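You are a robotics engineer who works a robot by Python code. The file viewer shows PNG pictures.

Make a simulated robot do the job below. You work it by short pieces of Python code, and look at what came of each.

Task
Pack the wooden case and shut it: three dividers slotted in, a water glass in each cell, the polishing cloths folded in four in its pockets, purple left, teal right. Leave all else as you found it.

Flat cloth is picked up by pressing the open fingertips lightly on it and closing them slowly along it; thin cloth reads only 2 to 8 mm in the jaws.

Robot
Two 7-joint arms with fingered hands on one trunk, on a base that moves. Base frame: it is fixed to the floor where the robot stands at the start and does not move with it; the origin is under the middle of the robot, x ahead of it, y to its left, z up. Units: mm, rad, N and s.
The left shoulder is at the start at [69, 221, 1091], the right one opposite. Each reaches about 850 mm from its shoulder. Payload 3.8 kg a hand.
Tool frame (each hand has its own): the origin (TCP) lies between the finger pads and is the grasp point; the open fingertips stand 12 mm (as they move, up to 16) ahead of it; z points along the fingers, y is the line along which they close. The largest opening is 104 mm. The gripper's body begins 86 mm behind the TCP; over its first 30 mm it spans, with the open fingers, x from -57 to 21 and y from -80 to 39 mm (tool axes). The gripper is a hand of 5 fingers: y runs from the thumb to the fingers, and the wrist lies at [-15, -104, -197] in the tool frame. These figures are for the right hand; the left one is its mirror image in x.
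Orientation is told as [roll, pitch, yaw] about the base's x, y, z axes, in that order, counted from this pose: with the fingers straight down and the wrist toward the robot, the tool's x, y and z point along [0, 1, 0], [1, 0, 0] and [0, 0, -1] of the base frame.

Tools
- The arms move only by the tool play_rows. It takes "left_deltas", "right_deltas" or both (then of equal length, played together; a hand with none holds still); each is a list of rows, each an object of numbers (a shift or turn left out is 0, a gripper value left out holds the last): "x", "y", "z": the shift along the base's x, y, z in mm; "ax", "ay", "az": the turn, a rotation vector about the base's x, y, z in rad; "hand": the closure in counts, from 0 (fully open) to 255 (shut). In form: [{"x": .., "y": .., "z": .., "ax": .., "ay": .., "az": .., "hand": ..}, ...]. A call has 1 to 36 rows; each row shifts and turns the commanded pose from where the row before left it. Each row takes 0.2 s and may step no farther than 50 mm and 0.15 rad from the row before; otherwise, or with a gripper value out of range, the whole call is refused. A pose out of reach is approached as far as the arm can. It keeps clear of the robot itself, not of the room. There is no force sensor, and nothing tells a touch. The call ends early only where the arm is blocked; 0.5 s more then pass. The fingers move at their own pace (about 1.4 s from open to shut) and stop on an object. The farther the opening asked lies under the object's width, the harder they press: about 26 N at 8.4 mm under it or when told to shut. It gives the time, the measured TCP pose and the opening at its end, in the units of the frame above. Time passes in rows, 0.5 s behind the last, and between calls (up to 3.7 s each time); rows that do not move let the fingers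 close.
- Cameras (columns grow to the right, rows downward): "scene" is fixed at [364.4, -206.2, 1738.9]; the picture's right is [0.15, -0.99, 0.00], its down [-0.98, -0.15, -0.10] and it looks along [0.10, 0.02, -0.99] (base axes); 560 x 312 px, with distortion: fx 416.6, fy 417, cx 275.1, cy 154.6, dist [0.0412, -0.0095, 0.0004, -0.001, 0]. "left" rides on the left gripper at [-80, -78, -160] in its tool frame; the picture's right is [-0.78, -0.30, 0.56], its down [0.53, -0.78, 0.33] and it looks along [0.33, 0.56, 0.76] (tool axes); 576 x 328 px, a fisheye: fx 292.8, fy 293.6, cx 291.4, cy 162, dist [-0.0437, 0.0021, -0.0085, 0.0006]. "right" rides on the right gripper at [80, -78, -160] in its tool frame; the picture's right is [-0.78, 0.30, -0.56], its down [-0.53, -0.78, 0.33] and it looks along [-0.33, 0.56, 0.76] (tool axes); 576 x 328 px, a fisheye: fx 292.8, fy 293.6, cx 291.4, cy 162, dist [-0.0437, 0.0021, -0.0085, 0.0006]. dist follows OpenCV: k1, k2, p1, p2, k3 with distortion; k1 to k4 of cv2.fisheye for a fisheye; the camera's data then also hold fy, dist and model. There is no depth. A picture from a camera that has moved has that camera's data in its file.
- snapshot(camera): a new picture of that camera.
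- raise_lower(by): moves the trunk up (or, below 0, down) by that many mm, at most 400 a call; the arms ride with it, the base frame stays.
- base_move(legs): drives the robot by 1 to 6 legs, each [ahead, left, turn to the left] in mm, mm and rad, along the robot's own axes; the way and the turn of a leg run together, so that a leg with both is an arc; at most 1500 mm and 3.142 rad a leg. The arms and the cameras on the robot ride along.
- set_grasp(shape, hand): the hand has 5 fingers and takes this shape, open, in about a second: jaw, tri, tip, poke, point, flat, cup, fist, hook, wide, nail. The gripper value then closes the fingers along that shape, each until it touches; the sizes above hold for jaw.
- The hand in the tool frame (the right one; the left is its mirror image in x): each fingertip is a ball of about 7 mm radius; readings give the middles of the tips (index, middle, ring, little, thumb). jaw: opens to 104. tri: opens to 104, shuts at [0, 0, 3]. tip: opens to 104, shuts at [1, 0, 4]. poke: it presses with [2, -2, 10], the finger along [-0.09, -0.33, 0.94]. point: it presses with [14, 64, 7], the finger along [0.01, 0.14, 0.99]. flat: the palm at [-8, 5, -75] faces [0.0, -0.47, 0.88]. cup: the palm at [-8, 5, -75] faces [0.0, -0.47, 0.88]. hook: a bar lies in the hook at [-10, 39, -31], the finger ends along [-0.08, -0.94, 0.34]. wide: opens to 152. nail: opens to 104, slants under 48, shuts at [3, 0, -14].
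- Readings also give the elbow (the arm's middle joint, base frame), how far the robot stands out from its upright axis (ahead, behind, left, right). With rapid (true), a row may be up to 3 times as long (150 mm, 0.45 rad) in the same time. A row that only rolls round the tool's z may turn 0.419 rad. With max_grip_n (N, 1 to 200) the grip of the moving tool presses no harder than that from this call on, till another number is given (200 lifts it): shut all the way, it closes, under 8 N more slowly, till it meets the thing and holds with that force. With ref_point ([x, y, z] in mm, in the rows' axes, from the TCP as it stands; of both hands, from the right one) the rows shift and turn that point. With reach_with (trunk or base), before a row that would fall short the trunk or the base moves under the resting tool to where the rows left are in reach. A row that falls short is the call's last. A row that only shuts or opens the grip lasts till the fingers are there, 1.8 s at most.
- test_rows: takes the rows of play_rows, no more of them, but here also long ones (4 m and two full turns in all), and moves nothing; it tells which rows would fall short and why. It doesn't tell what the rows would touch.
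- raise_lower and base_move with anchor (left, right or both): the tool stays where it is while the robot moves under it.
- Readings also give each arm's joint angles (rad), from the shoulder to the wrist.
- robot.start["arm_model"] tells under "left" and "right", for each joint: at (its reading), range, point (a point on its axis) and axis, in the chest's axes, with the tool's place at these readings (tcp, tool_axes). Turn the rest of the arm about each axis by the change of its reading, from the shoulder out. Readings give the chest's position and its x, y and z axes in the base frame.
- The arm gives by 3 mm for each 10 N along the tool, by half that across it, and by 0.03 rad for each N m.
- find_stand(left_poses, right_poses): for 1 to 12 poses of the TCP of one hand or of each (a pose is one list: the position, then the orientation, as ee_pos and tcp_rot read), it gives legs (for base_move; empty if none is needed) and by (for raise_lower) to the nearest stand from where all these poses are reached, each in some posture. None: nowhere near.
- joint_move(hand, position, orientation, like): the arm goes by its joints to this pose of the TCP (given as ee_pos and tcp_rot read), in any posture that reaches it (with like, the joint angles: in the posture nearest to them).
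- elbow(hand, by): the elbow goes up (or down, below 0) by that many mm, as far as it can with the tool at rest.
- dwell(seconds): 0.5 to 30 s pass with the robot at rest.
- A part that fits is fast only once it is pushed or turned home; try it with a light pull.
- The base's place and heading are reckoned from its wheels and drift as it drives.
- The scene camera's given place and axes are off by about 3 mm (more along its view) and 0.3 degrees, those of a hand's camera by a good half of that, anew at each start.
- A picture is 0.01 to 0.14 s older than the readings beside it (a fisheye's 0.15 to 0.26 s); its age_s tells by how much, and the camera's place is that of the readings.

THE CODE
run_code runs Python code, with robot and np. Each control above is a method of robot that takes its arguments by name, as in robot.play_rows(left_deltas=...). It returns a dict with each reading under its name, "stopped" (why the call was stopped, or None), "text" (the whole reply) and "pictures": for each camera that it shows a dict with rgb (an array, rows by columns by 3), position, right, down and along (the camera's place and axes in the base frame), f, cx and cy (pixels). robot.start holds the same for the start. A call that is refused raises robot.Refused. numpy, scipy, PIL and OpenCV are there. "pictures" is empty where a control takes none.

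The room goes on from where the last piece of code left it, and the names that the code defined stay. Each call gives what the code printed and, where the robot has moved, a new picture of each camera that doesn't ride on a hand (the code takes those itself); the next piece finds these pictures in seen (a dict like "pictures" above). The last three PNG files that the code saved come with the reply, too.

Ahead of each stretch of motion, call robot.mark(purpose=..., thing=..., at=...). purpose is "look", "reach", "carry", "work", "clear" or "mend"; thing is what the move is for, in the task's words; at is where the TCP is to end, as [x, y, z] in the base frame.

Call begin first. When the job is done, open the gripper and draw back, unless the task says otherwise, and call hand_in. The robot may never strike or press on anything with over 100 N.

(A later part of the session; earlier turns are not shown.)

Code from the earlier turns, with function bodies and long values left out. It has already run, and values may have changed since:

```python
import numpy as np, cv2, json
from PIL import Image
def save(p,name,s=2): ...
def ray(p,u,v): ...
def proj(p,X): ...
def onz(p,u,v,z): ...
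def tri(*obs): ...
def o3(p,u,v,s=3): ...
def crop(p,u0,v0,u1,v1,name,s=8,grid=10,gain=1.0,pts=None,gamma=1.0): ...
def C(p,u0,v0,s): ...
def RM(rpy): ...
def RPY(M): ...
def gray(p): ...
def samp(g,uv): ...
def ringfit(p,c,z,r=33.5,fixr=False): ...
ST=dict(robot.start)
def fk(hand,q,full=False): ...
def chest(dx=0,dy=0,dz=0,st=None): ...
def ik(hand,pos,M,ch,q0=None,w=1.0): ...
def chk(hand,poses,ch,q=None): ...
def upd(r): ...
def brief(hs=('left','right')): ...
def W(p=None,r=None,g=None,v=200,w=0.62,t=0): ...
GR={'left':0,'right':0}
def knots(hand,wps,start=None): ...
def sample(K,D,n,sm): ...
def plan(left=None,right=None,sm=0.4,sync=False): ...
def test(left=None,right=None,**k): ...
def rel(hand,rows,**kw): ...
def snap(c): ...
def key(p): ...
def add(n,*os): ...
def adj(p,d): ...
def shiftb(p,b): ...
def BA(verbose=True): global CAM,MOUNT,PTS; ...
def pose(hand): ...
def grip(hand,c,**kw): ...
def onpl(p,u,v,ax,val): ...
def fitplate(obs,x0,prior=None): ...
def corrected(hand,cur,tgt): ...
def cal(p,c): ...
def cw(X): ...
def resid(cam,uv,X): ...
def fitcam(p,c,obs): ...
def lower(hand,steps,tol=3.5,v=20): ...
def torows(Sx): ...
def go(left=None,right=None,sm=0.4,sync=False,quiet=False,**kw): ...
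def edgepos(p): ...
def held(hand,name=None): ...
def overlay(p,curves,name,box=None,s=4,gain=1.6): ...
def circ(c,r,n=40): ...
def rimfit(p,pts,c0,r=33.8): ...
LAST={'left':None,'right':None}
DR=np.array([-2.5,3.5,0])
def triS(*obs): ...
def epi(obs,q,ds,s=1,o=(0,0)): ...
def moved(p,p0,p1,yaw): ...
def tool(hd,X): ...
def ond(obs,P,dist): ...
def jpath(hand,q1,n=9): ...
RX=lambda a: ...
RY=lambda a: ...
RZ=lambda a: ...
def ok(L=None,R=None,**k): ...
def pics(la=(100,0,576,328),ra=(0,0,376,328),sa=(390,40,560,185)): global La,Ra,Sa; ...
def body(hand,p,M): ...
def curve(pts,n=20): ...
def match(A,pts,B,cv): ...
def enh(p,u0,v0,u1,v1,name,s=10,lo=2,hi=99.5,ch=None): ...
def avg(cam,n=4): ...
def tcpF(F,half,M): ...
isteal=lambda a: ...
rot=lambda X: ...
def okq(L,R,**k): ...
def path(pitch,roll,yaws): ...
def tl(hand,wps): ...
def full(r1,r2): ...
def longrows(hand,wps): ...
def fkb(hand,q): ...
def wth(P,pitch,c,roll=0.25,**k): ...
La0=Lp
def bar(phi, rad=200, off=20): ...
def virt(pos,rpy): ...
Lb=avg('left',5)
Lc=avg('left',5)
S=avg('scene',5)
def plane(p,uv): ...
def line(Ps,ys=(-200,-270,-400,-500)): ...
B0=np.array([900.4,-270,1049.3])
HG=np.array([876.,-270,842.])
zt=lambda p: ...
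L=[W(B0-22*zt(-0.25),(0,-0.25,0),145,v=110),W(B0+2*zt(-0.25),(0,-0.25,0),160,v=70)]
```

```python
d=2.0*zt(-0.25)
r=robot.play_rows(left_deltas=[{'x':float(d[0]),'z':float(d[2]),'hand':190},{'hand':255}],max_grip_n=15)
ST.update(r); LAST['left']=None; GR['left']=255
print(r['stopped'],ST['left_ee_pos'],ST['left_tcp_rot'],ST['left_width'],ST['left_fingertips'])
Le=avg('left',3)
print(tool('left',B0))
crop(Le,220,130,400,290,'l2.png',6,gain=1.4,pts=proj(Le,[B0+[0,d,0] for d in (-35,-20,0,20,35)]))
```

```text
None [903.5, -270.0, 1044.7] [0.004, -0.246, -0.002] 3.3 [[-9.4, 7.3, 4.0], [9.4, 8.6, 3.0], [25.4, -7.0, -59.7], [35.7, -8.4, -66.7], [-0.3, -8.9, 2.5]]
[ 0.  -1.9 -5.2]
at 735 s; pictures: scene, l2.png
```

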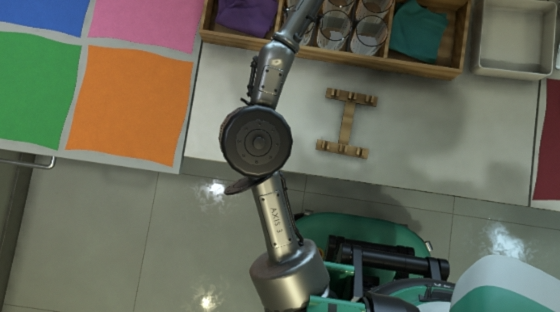

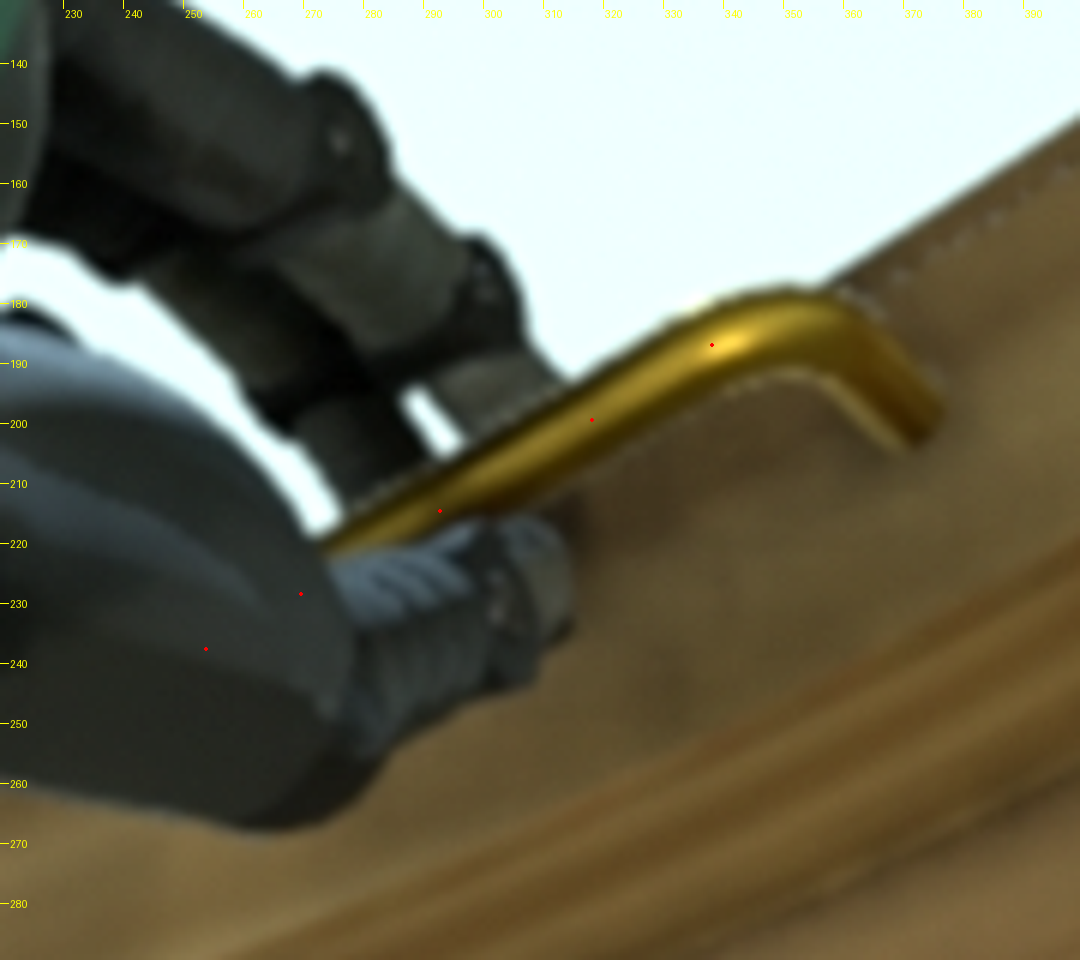

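```python
S=avg('scene',8)
crop(S,270,0,400,70,'s.png',10,gain=1.2)
Ss=S
for u,v in [(332.5,40),(369.5,45.5)]:
    X=onz(S,u,v,876)+DR; print(X.round(1),np.hypot(876-X[0],876-842))
for u,v in [(330,49),(330,52),(370,55),(370,58)]:
    print((onz(S,u,v,838.5)+DR).round(1))
```

```text
[ 714.1 -267.6  876. ] 165.39777341122476
[ 713.5 -347.   876. ] 165.99964741788008
[ 708.1 -267.6  838.5]
[ 701.3 -268.6  838.5]
[ 707.4 -357.1  838.5]
[ 700.6 -358.   838.5]
at 735 s; pictures: s.png
```

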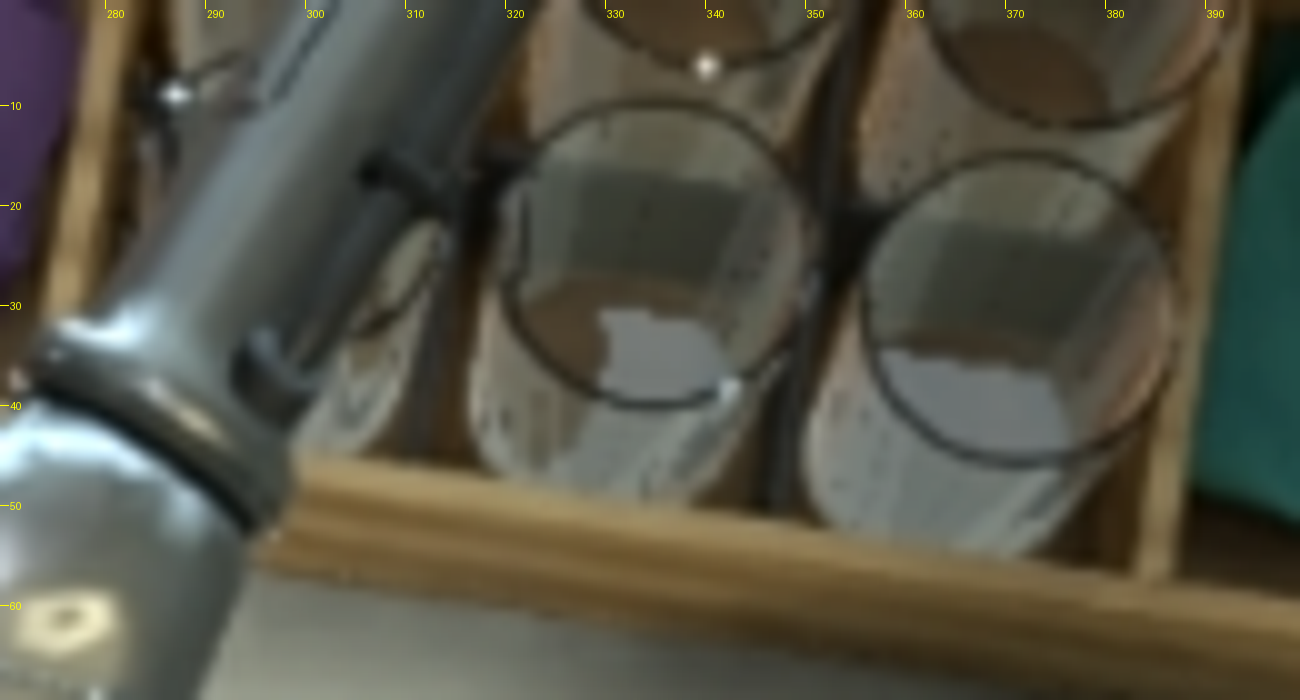

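```python
bt=np.array([0,-1.2,-4.6]); v0=B0-HG
def arc(deg):
    a=np.radians(deg); 
    B=HG+np.array([v0[0]*np.cos(a)-v0[2]*np.sin(a),0,v0[0]*np.sin(a)+v0[2]*np.cos(a)])
    p=-0.25-0.70*deg/90
    return B-RM((0,p,0))@bt,(0,p,0)
print(arc(0),arc(45),arc(74),arc(90))
robot.mark(purpose='work',thing='lid of the case',at=arc(90)[0].round(0).tolist())
L=[W(*arc(a),255,v=(110 if 5<a<62 else 75)) for a in [4,9,15,21,27,33,39,45,51,57,63,69,74]]
pl=plan(L,None,0.4,False)['left']
print(len(pl),[round(float(np.linalg.norm((s[0]+s[1]@bt-HG)[[0,2]])),1) for s in pl])
if ok(L):
    go(left=L)
    Lf=avg('left',3); Rp=avg('right',3); S=avg('scene',4)
    print(ST['left_fingertips'])
    crop(Lf,0,0,576,328,'l.png',2,gain=1.2)
    crop(Rp,200,0,420,110,'r.png',5,gain=1.4)
    crop(S,190,0,490,110,'s.png',5,gain=1.3)
```

```text
(array([ 902.7 , -270.  , 1045.14]), (0, -0.25, 0)) (array([ 750.26, -270.  , 1002.72]), (0, -0.6, 0)) (array([ 687.65, -270.  ,  920.36]), (0, -0.8255555555555555, 0)) (array([ 673.14, -270.  ,  864.7 ]), (0, -0.95, 0))
17 [208.4, 208.4, 208.2, 208.1, 208.1, 208.1, 208.1, 208.1, 208.1, 208.1, 208.1, 208.2, 208.3, 208.3, 208.4, 208.6, 208.7]
left [687.8, -269.9, 921.7] [-0.016, -0.832, 0.012] w 2.4 q [1.87, 1.32, -2.07, 2.31, -0.35, -1.02, 1.89] el [285.3, -5.0, 1086.3]
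t 738.8 stopped None chest [150.0, -503.6, 1099.9]
[[-8.7, 7.5, 3.2], [8.5, 6.2, 2.7], [24.6, -3.9, -65.7], [37.3, -5.0, -70.8], [0.1, -6.3, 2.0]]
at 739 s; pictures: scene, l.png, r.png, s.png
```

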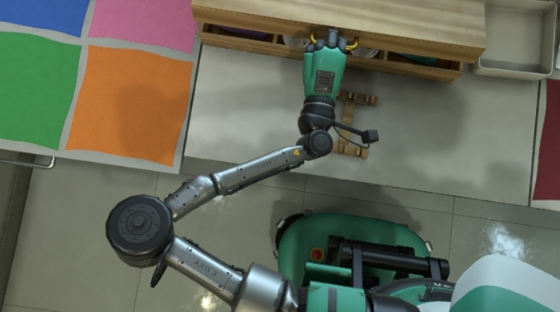

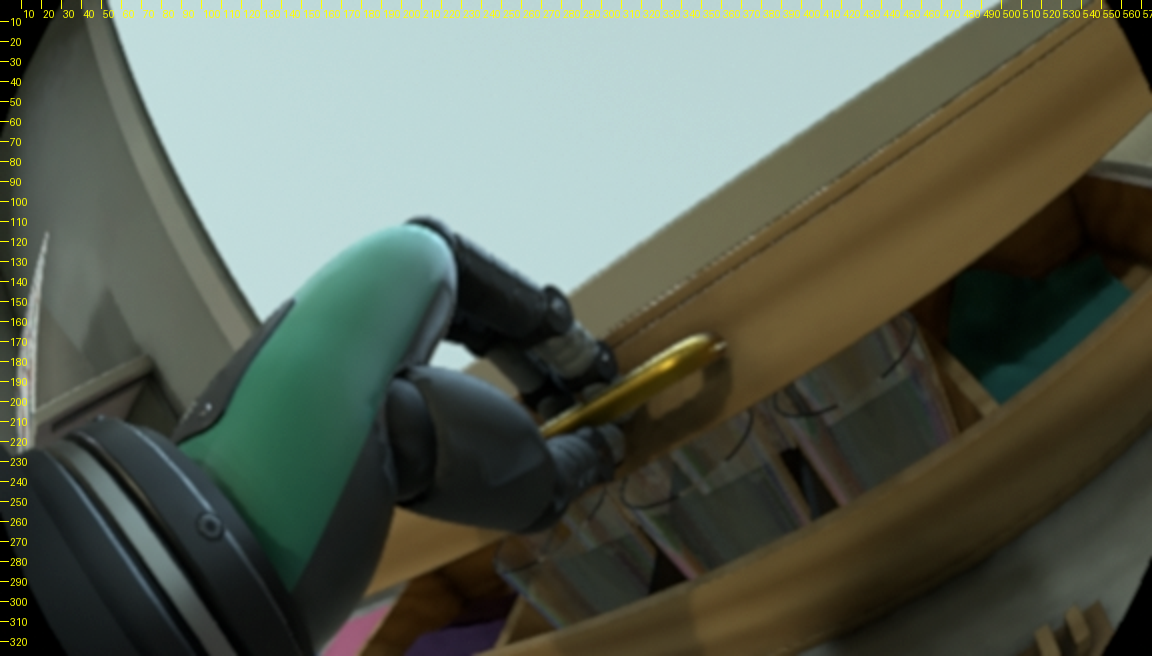

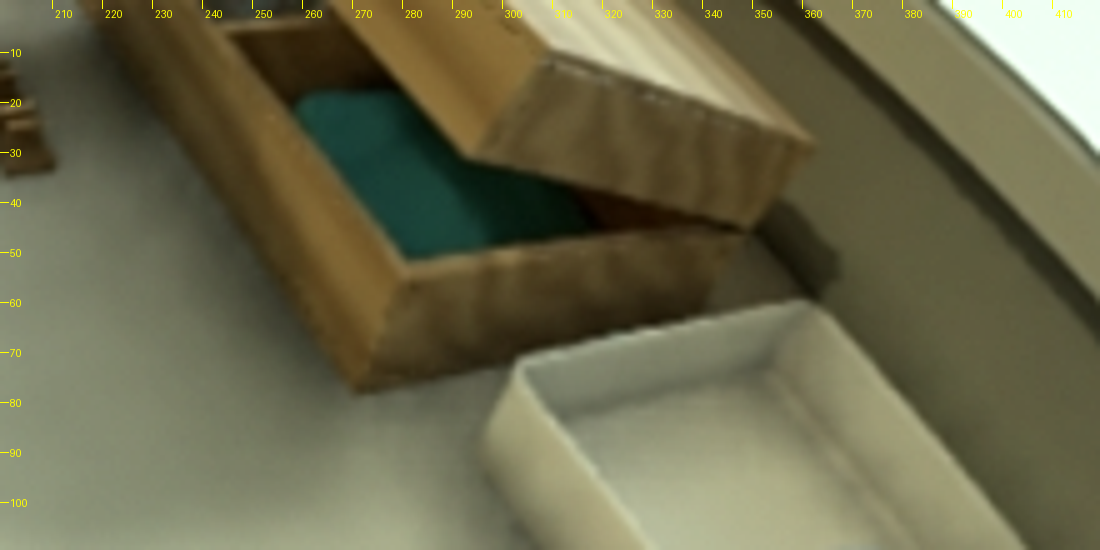

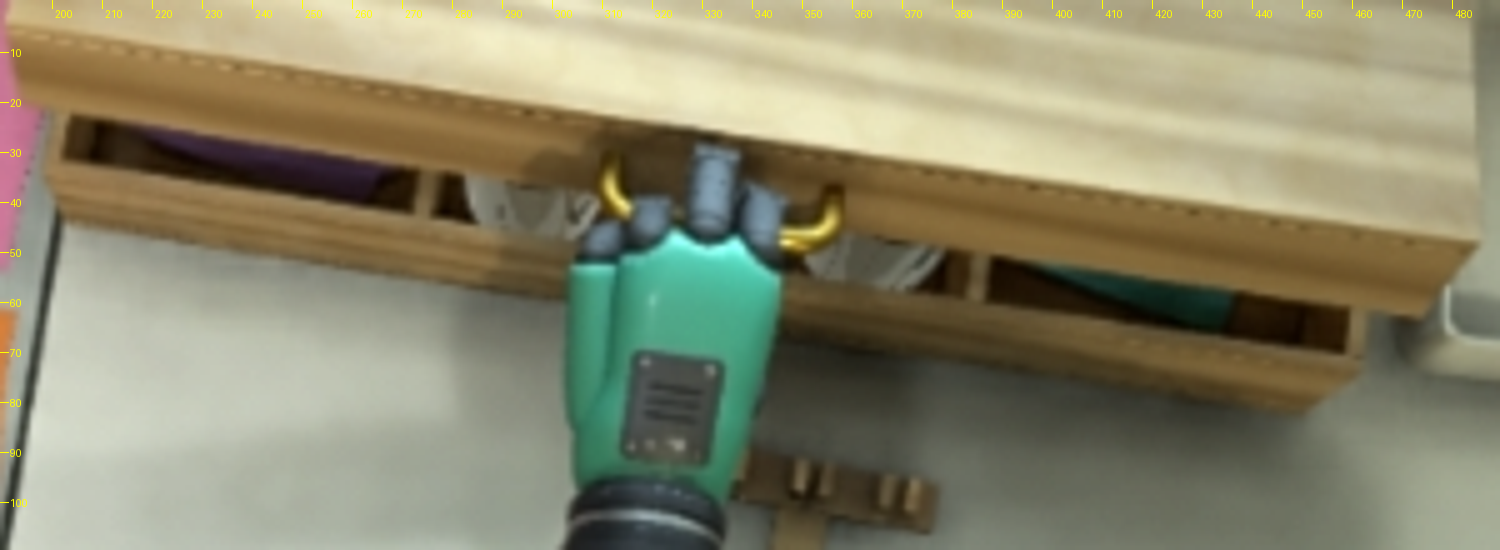

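```python
def ony(p,u,v,y):
    o,d=ray(p,u,v); return o+d*(y-o[1])/d[1]
for y in (-556,-563):
    a=ony(Rp,293,30.5,y); b=ony(Rp,281,52,y); h=ony(Rp,349,46,y)
    print(a.round(1),b.round(1),h.round(1),np.degrees(np.arctan2(a[2]-h[2],h[0]-a[0])-np.arctan2(b[2]-h[2],h[0]-b[0])))
print(tri((Lf,351,172),(dict(S,position=S['position']+DR),354,47)))
print(tool('left',tri((Lf,351,172),(dict(S,position=S['position']+DR),354,47))[0]))
crop(Lf,240,140,400,260,'l.png',7,gain=1.4,pts=proj(Lf,[pose('left')[0]+pose('left')[1]@(bt+[d,0,0]) for d in (-35,-20,0)]))
print(ok([W(*arc(a),255,v=35) for a in [78,82,86,90,91]]))
```

```text
[ 704.6 -556.   893.3] [ 696.8 -556.   844.8] [ 874.5 -556.   835.5] 15.787104092541785
[ 697.8 -563.   899.5] [ 690.3 -563.   852.1] [ 863.9 -563.   843.1] 15.787104092541863
(array([ 687. , -311.7,  925.8]), [3.2, 3.2])
[-41.8   2.2  -3.1]
True
at 739 s; pictures: scene, l.png
```

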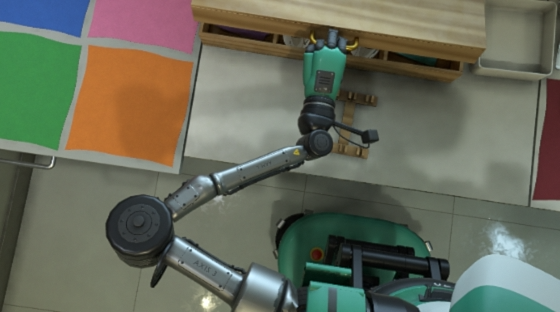

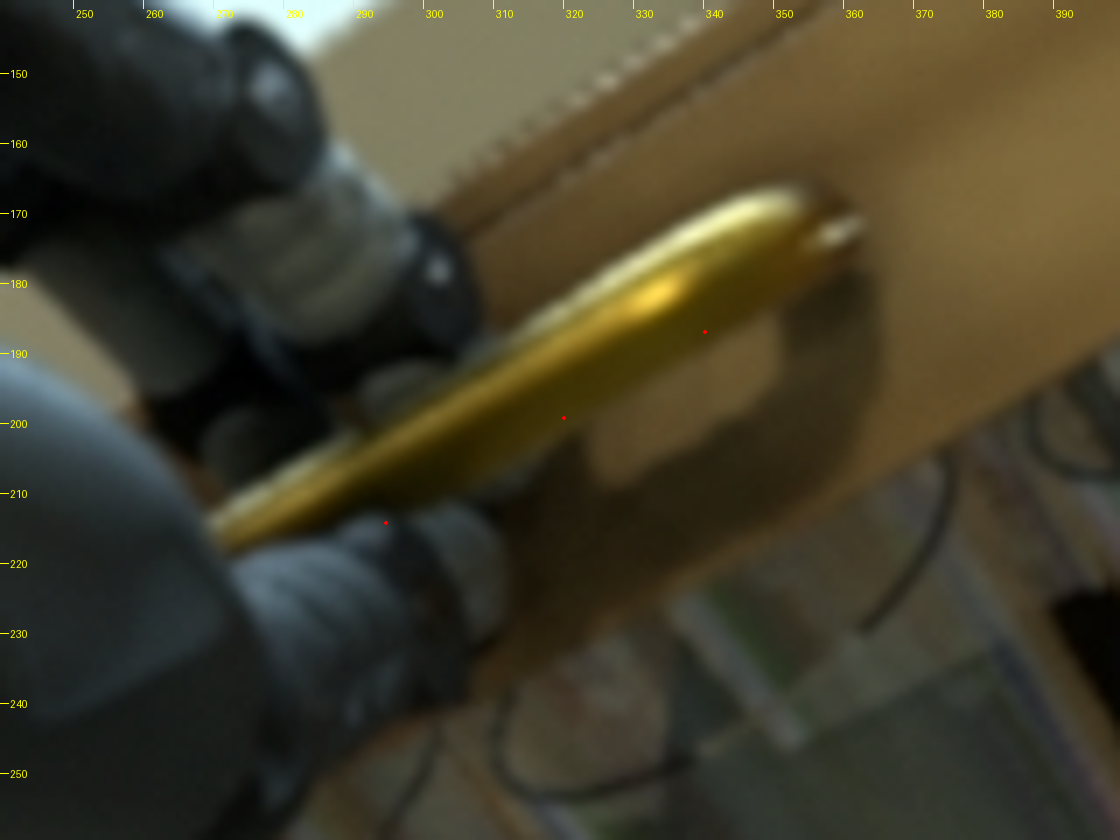

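```python
robot.mark(purpose='work',thing='lid of the case',at=arc(90.5)[0].round(0).tolist())
L=[W(*arc(a),255,v=v) for a,v in [(78,45),(82,40),(86,35),(90.5,25)]]
go(left=L)
Lg=avg('left',3); Rp=avg('right',3); S=avg('scene',4)
print(ST['left_fingertips'])
crop(Lg,0,0,576,328,'l.png',2,gain=1.2)
crop(Rp,200,0,420,110,'r.png',5,gain=1.4)
crop(S,190,0,490,110,'s.png',5,gain=1.3)
```

```text
left [673.8, -270.5, 866.0] [-0.007, -0.958, -0.001] w 1.4 q [1.64, 1.25, -2.11, 2.22, -0.75, -1.17, 2.13] el [299.7, -10.4, 1060.4]
t 741.4 stopped None chest [150.0, -503.9, 1100.0]
[[-7.2, 5.9, 2.6], [9.1, 4.7, 2.0], [24.6, -3.9, -65.7], [37.3, -5.0, -70.8], [-0.7, -5.1, 1.9]]
at 741 s; pictures: scene, l.png, r.png, s.png
```

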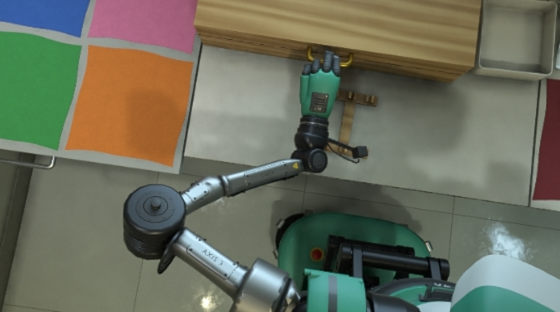

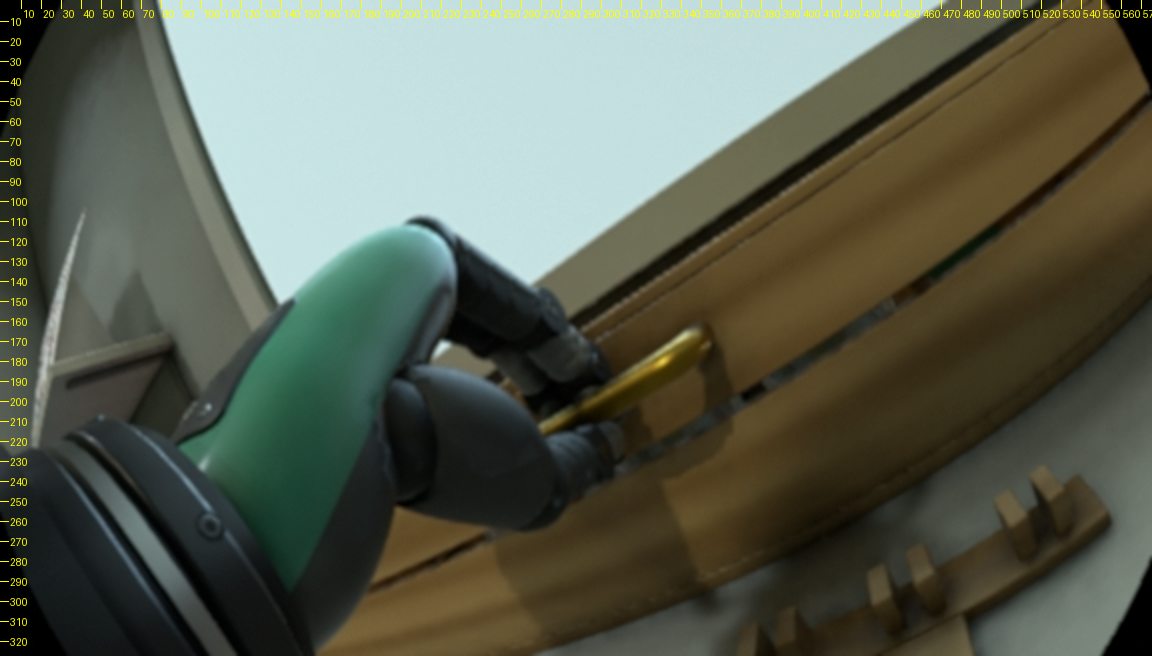

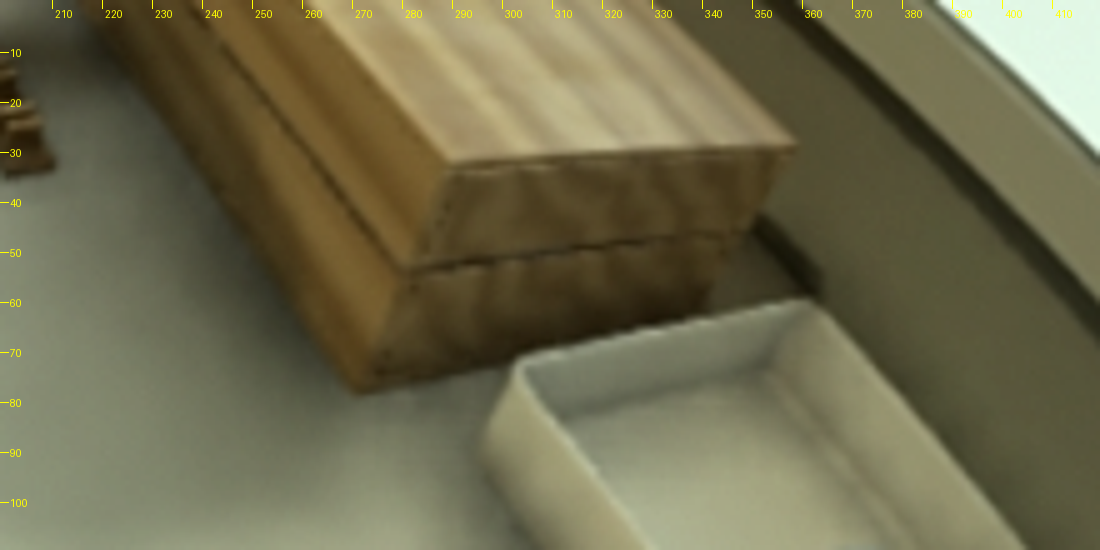

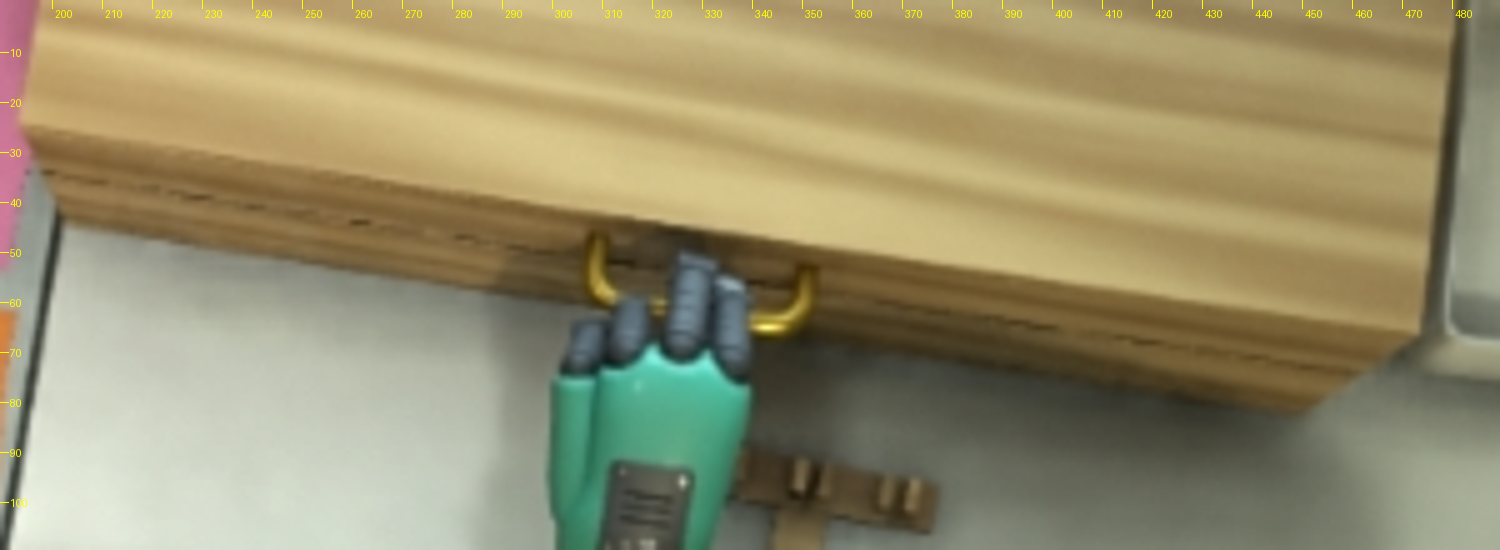

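```python
robot.mark(purpose='work',thing='lid of the case',at=[673,-270,858])
go(left=[W((673.3,-270,857.5),(0,-0.96,0),255,v=15)])
Lg=avg('left',3); Rp=avg('right',3)
print(ST['left_fingertips'])
crop(Lg,0,0,576,328,'l.png',2,gain=1.2)
crop(Rp,200,0,420,110,'r.png',5,gain=1.4)
```

```text
left [674.0, -270.4, 860.6] [-0.001, -0.967, 0.005] w 1.3 q [1.62, 1.23, -2.11, 2.2, -0.76, -1.2, 2.14] el [304.1, -17.2, 1056.9]
t 742.7 stopped None chest [149.9, -503.0, 1099.6]
[[-7.2, 5.9, 2.6], [9.1, 4.7, 2.0], [24.6, -3.9, -65.7], [37.3, -5.0, -70.8], [0.2, -3.3, 2.0]]
at 743 s; pictures: scene, l.png, r.png
```

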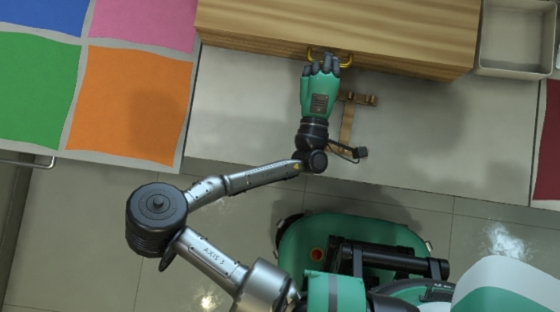

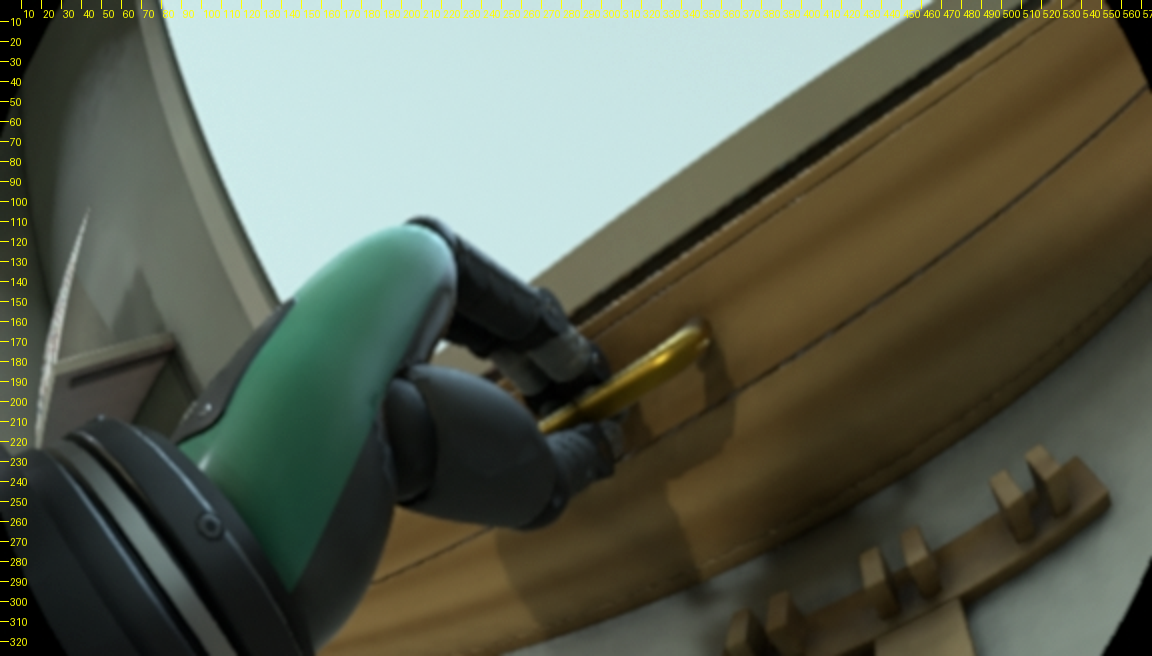

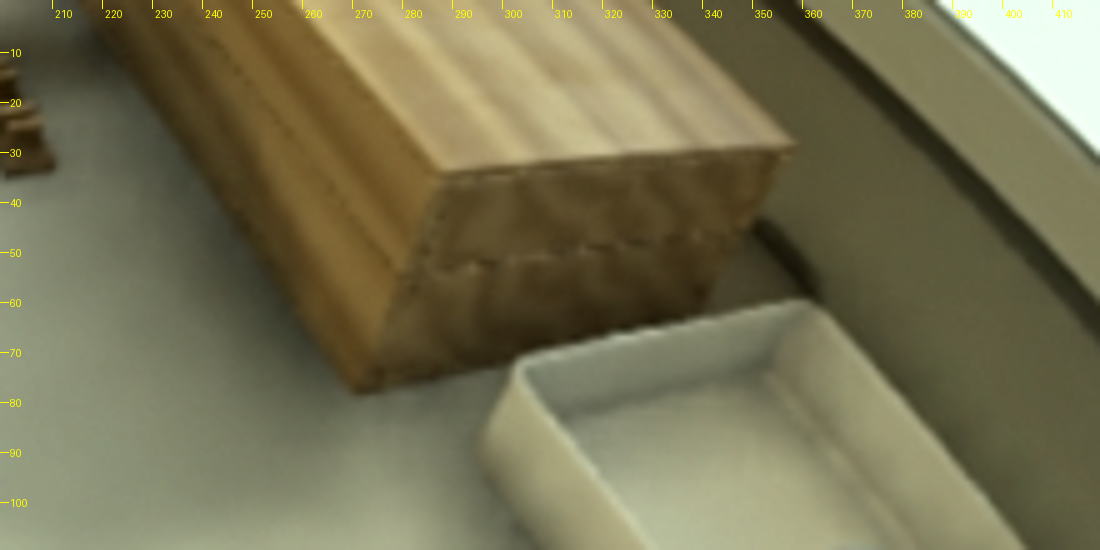

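```python
robot.mark(purpose='clear',thing='lid handle of the case',at=[610,-250,985])
grip('left',203)
p0=np.array([674,-270,861.]); z=zt(-0.96)
L=[W(p0-10*z,(0,-0.96,0),195,v=50),W(p0-45*z,(0,-0.93,0),150,v=110),W((612,-250,985),(0,-0.55,0),0,v=180)]
Rr=[W(None,None,0,t=1.2)]
try:
    good=ok(L,Rr)
except Exception as e:
    print('err',e); Rr=[W(pose('right')[0],RPY(pose('right')[1]),0,t=1.2)]; good=ok(L,Rr)
if good:
    go(left=L,right=Rr)
Lh=avg('left',3); Rp=avg('right',3); S=avg('scene',5)
crop(Lh,0,0,576,328,'l.png',2,gain=1.2)
crop(Rp,0,0,576,328,'r.png',2,gain=1.2)
crop(S,0,0,560,312,'s.png',3)
print(ST['left_width'],ST['right_width'])
```

```text
left [671.9, -269.1, 856.6] [0.007, -0.96, -0.004] w 21.7 q [1.62, 1.23, -2.12, 2.2, -0.76, -1.2, 2.13] el [301.8, -14.0, 1054.7]
t 744.2 stopped None chest [146.7, -503.0, 1099.3]
[[-9.3, 17.1, 4.8], [9.1, 17.9, 2.6], [25.1, -8.0, -57.4], [37.6, -7.8, -63.2], [0.0, -18.1, 3.4]]
['left hand would fall short: row 6, 7, 8 (row 6: joint 4 at its end (1 is at the shoulder); short by 34.0 mm and 0.122 rad; the last pose is in reach with the trunk moved by 50.0 mm; with reach_with the robot looks for a place from which the rows are in reach)', 'left fingertips at the last pose, as now bent (base frame): [[628.0, -259.0, 991.0], [627.0, -241.0, 992.0], [574.0, -225.0, 1030.0], [571.0, -213.0, 1035.0], [597.0, -250.0, 973.0]]']
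21.7 33.6
at 744 s; pictures: scene, l.png, r.png, s.png
```

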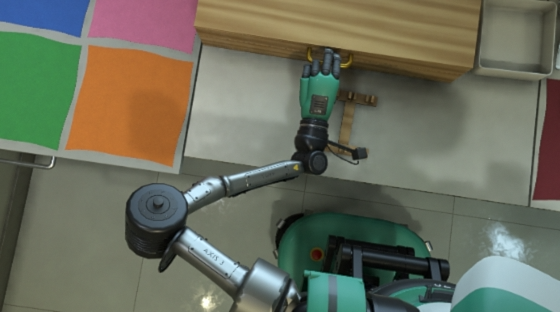

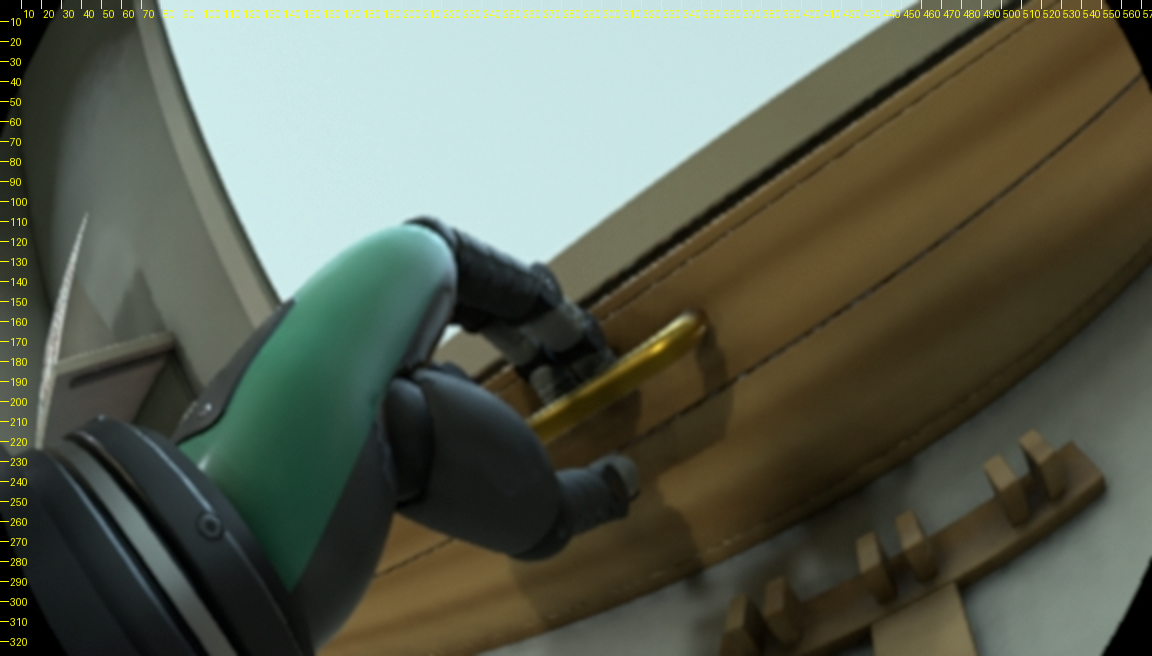

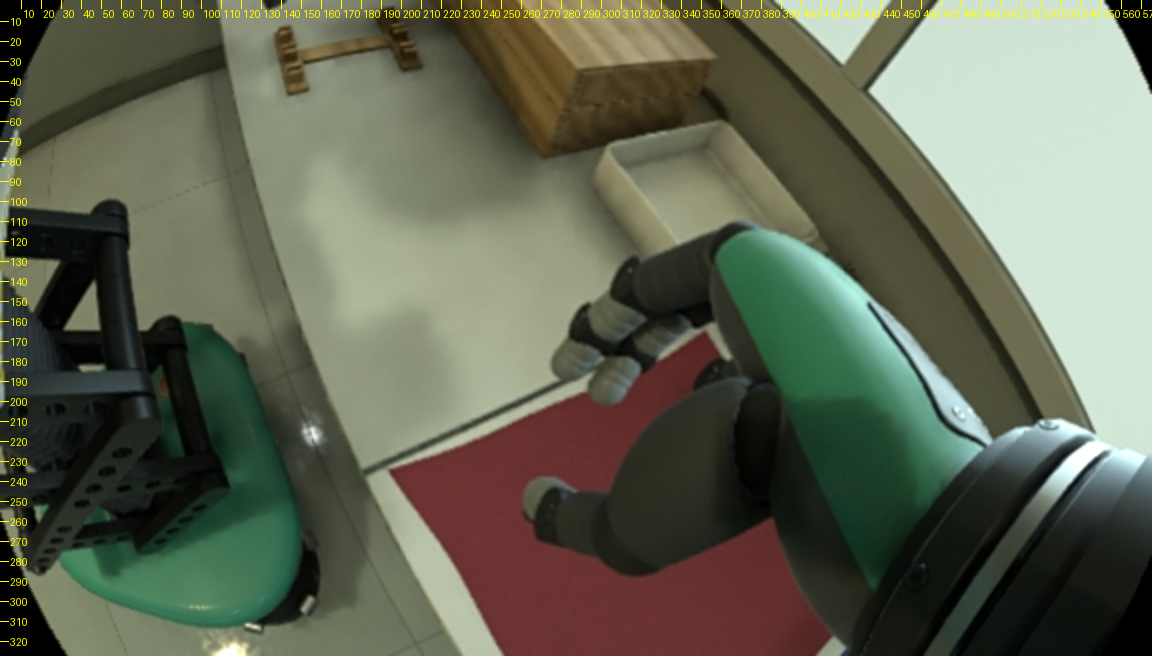

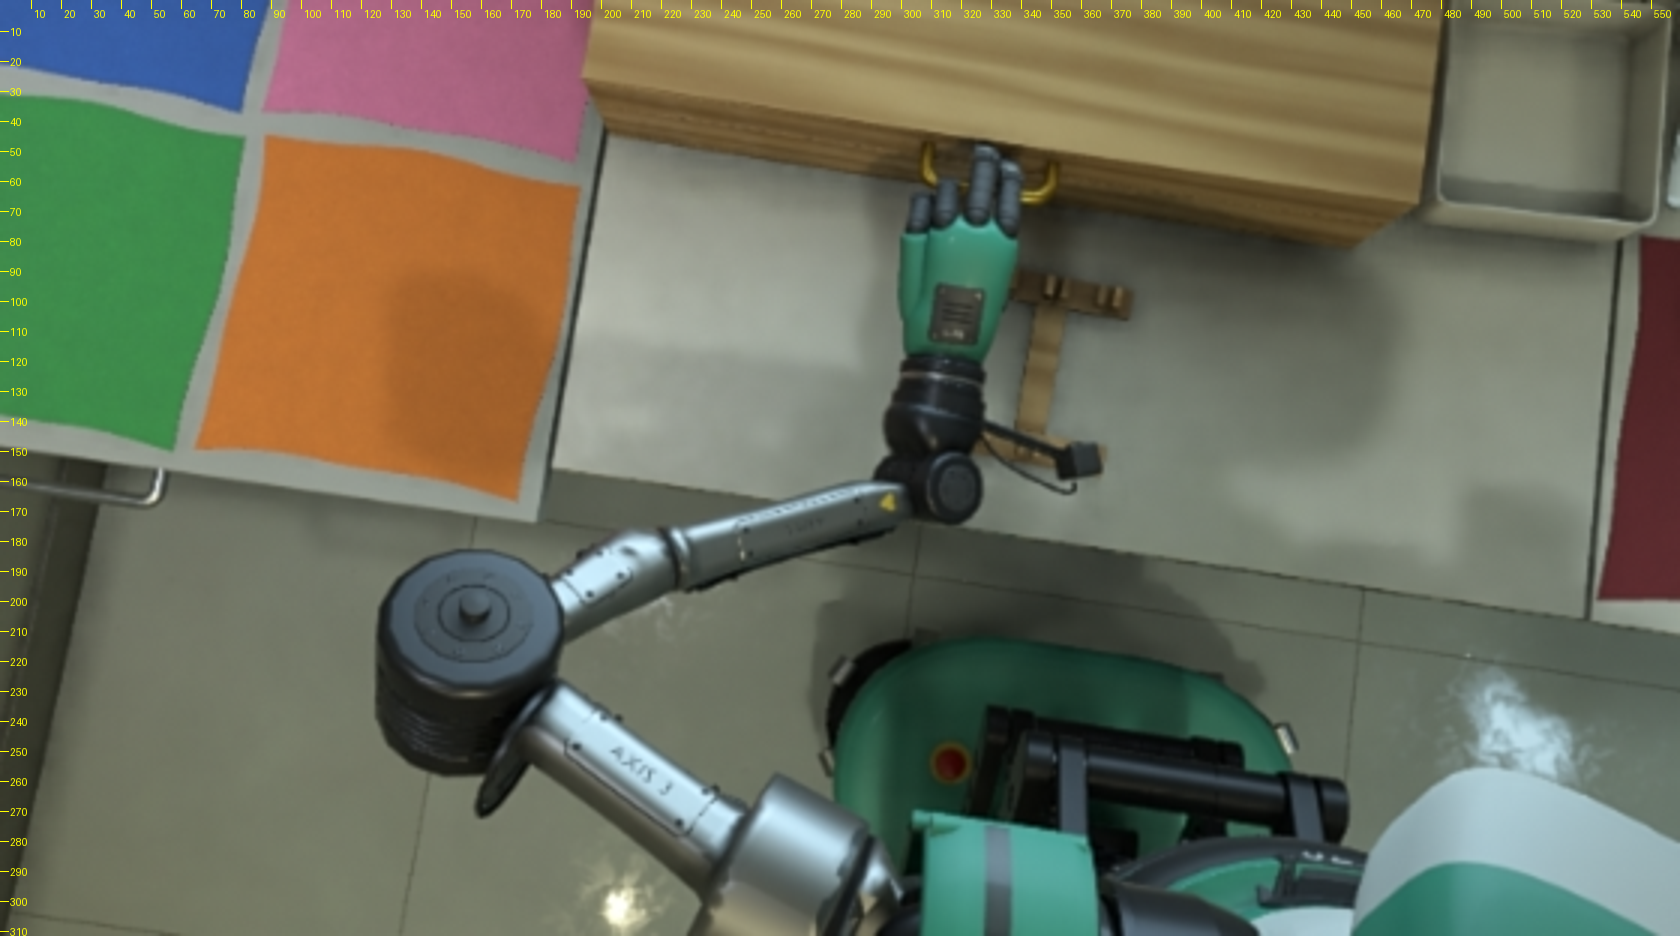

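```python
robot.mark(purpose='clear',thing='lid handle of the case',at=[605,-230,975])
L=[W((668,-270,867),(0,-0.96,0),197,v=45),W((648,-268,886),(0,-0.88,0),165,v=90),W((630,-258,920),(0,-0.6,0),100,v=150),W((605,-230,975),(0,-0.15,0),0,v=170)]
Rr=[W(None,None,0,t=1.2)]
if ok(L,Rr):
    go(left=L,right=Rr)
    Lh=avg('left',3); Rp=avg('right',3); S=avg('scene',5)
    crop(Lh,0,0,576,328,'l.png',2,gain=1.2)
    crop(Rp,0,0,576,328,'r.png',2,gain=1.2)
    crop(S,0,0,560,312,'s.png',3)
    print(ST['left_width'],ST['right_width'])
```

```text
left [602.3, -229.9, 975.4] [0.002, -0.15, 0.002] w 102.4 q [2.1, 1.5, -1.67, 2.34, 1.12, -1.19, 0.92] el [233.5, 8.5, 1101.6]
right [492.1, -830.1, 983.3] [0.301, -0.002, 0.696] w 98.9 q [-0.42, 1.26, 1.01, 2.1, 2.0, -1.47, -0.22] el [162.4, -1008.5, 1030.8]
t 747.0 stopped None chest [146.8, -503.0, 1099.3]
102.4 98.9
at 747 s; pictures: scene, l.png, r.png, s.png
```

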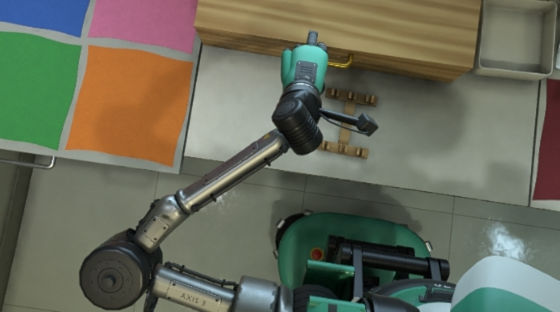

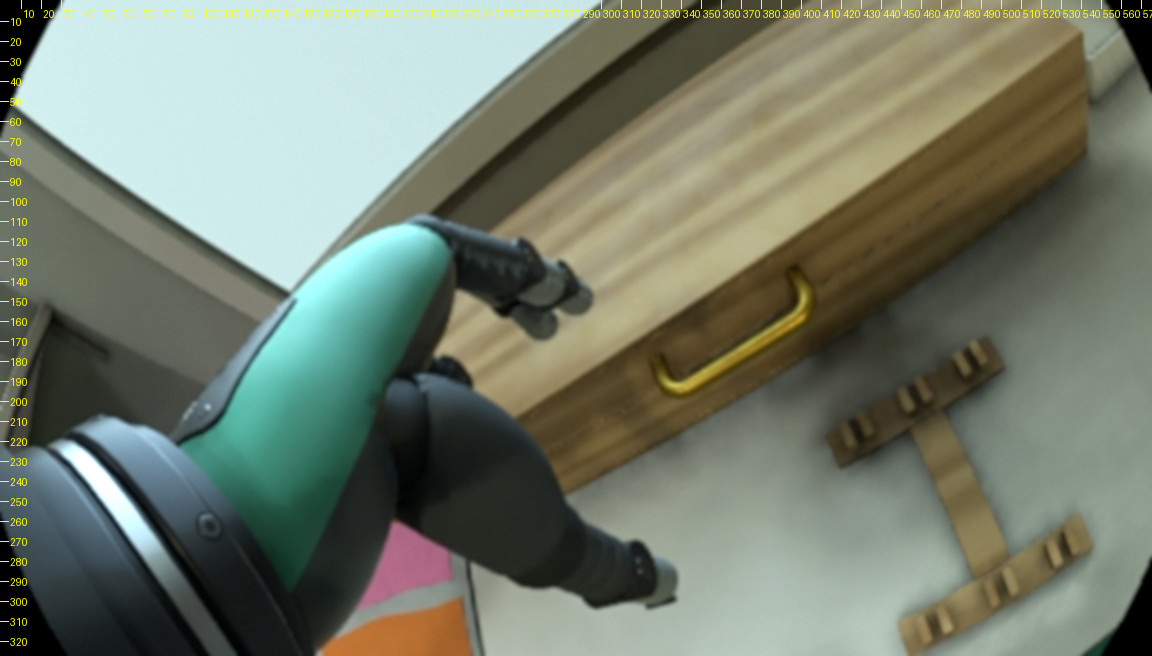

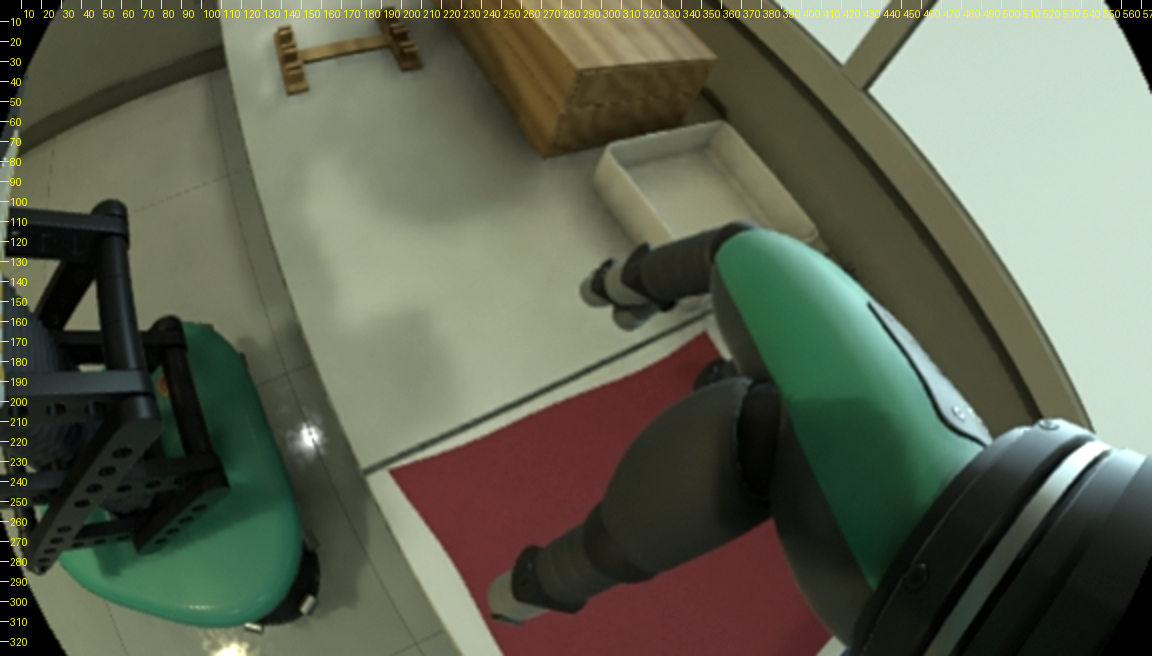

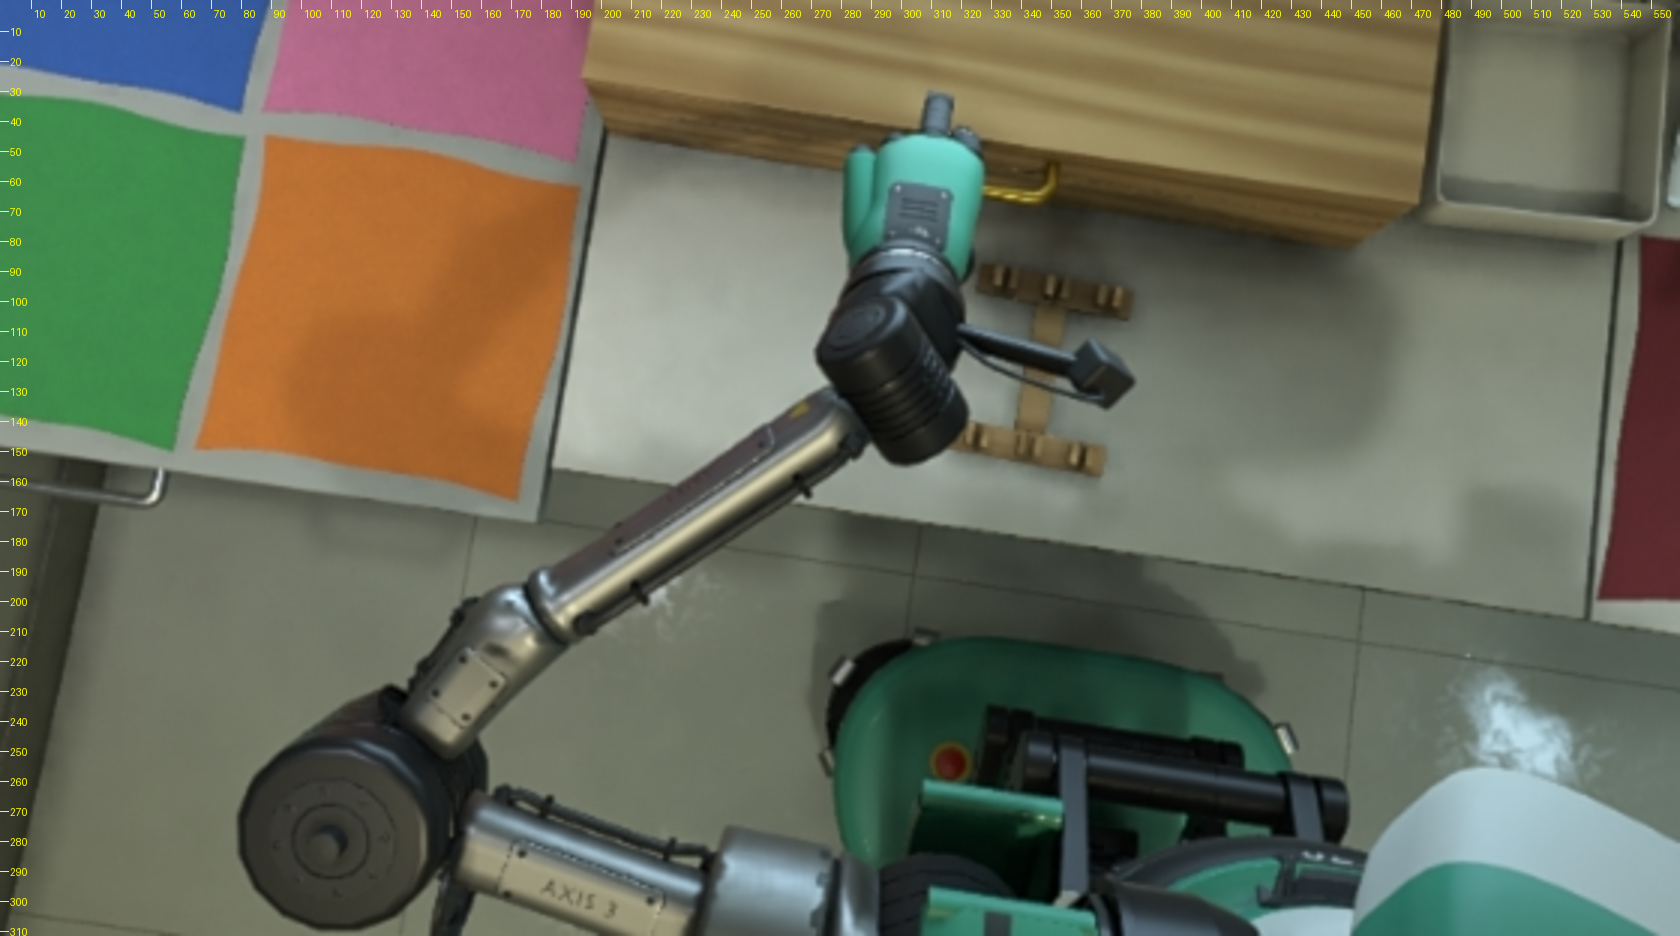

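```python
s0=robot.start['pictures']['scene']['rgb']
im=np.vstack([s0,S['rgb']]); Image.fromarray(im).resize((1400,1560),Image.BICUBIC).save('cmp.png')
```

```text
at 747 s; pictures: cmp.png
```

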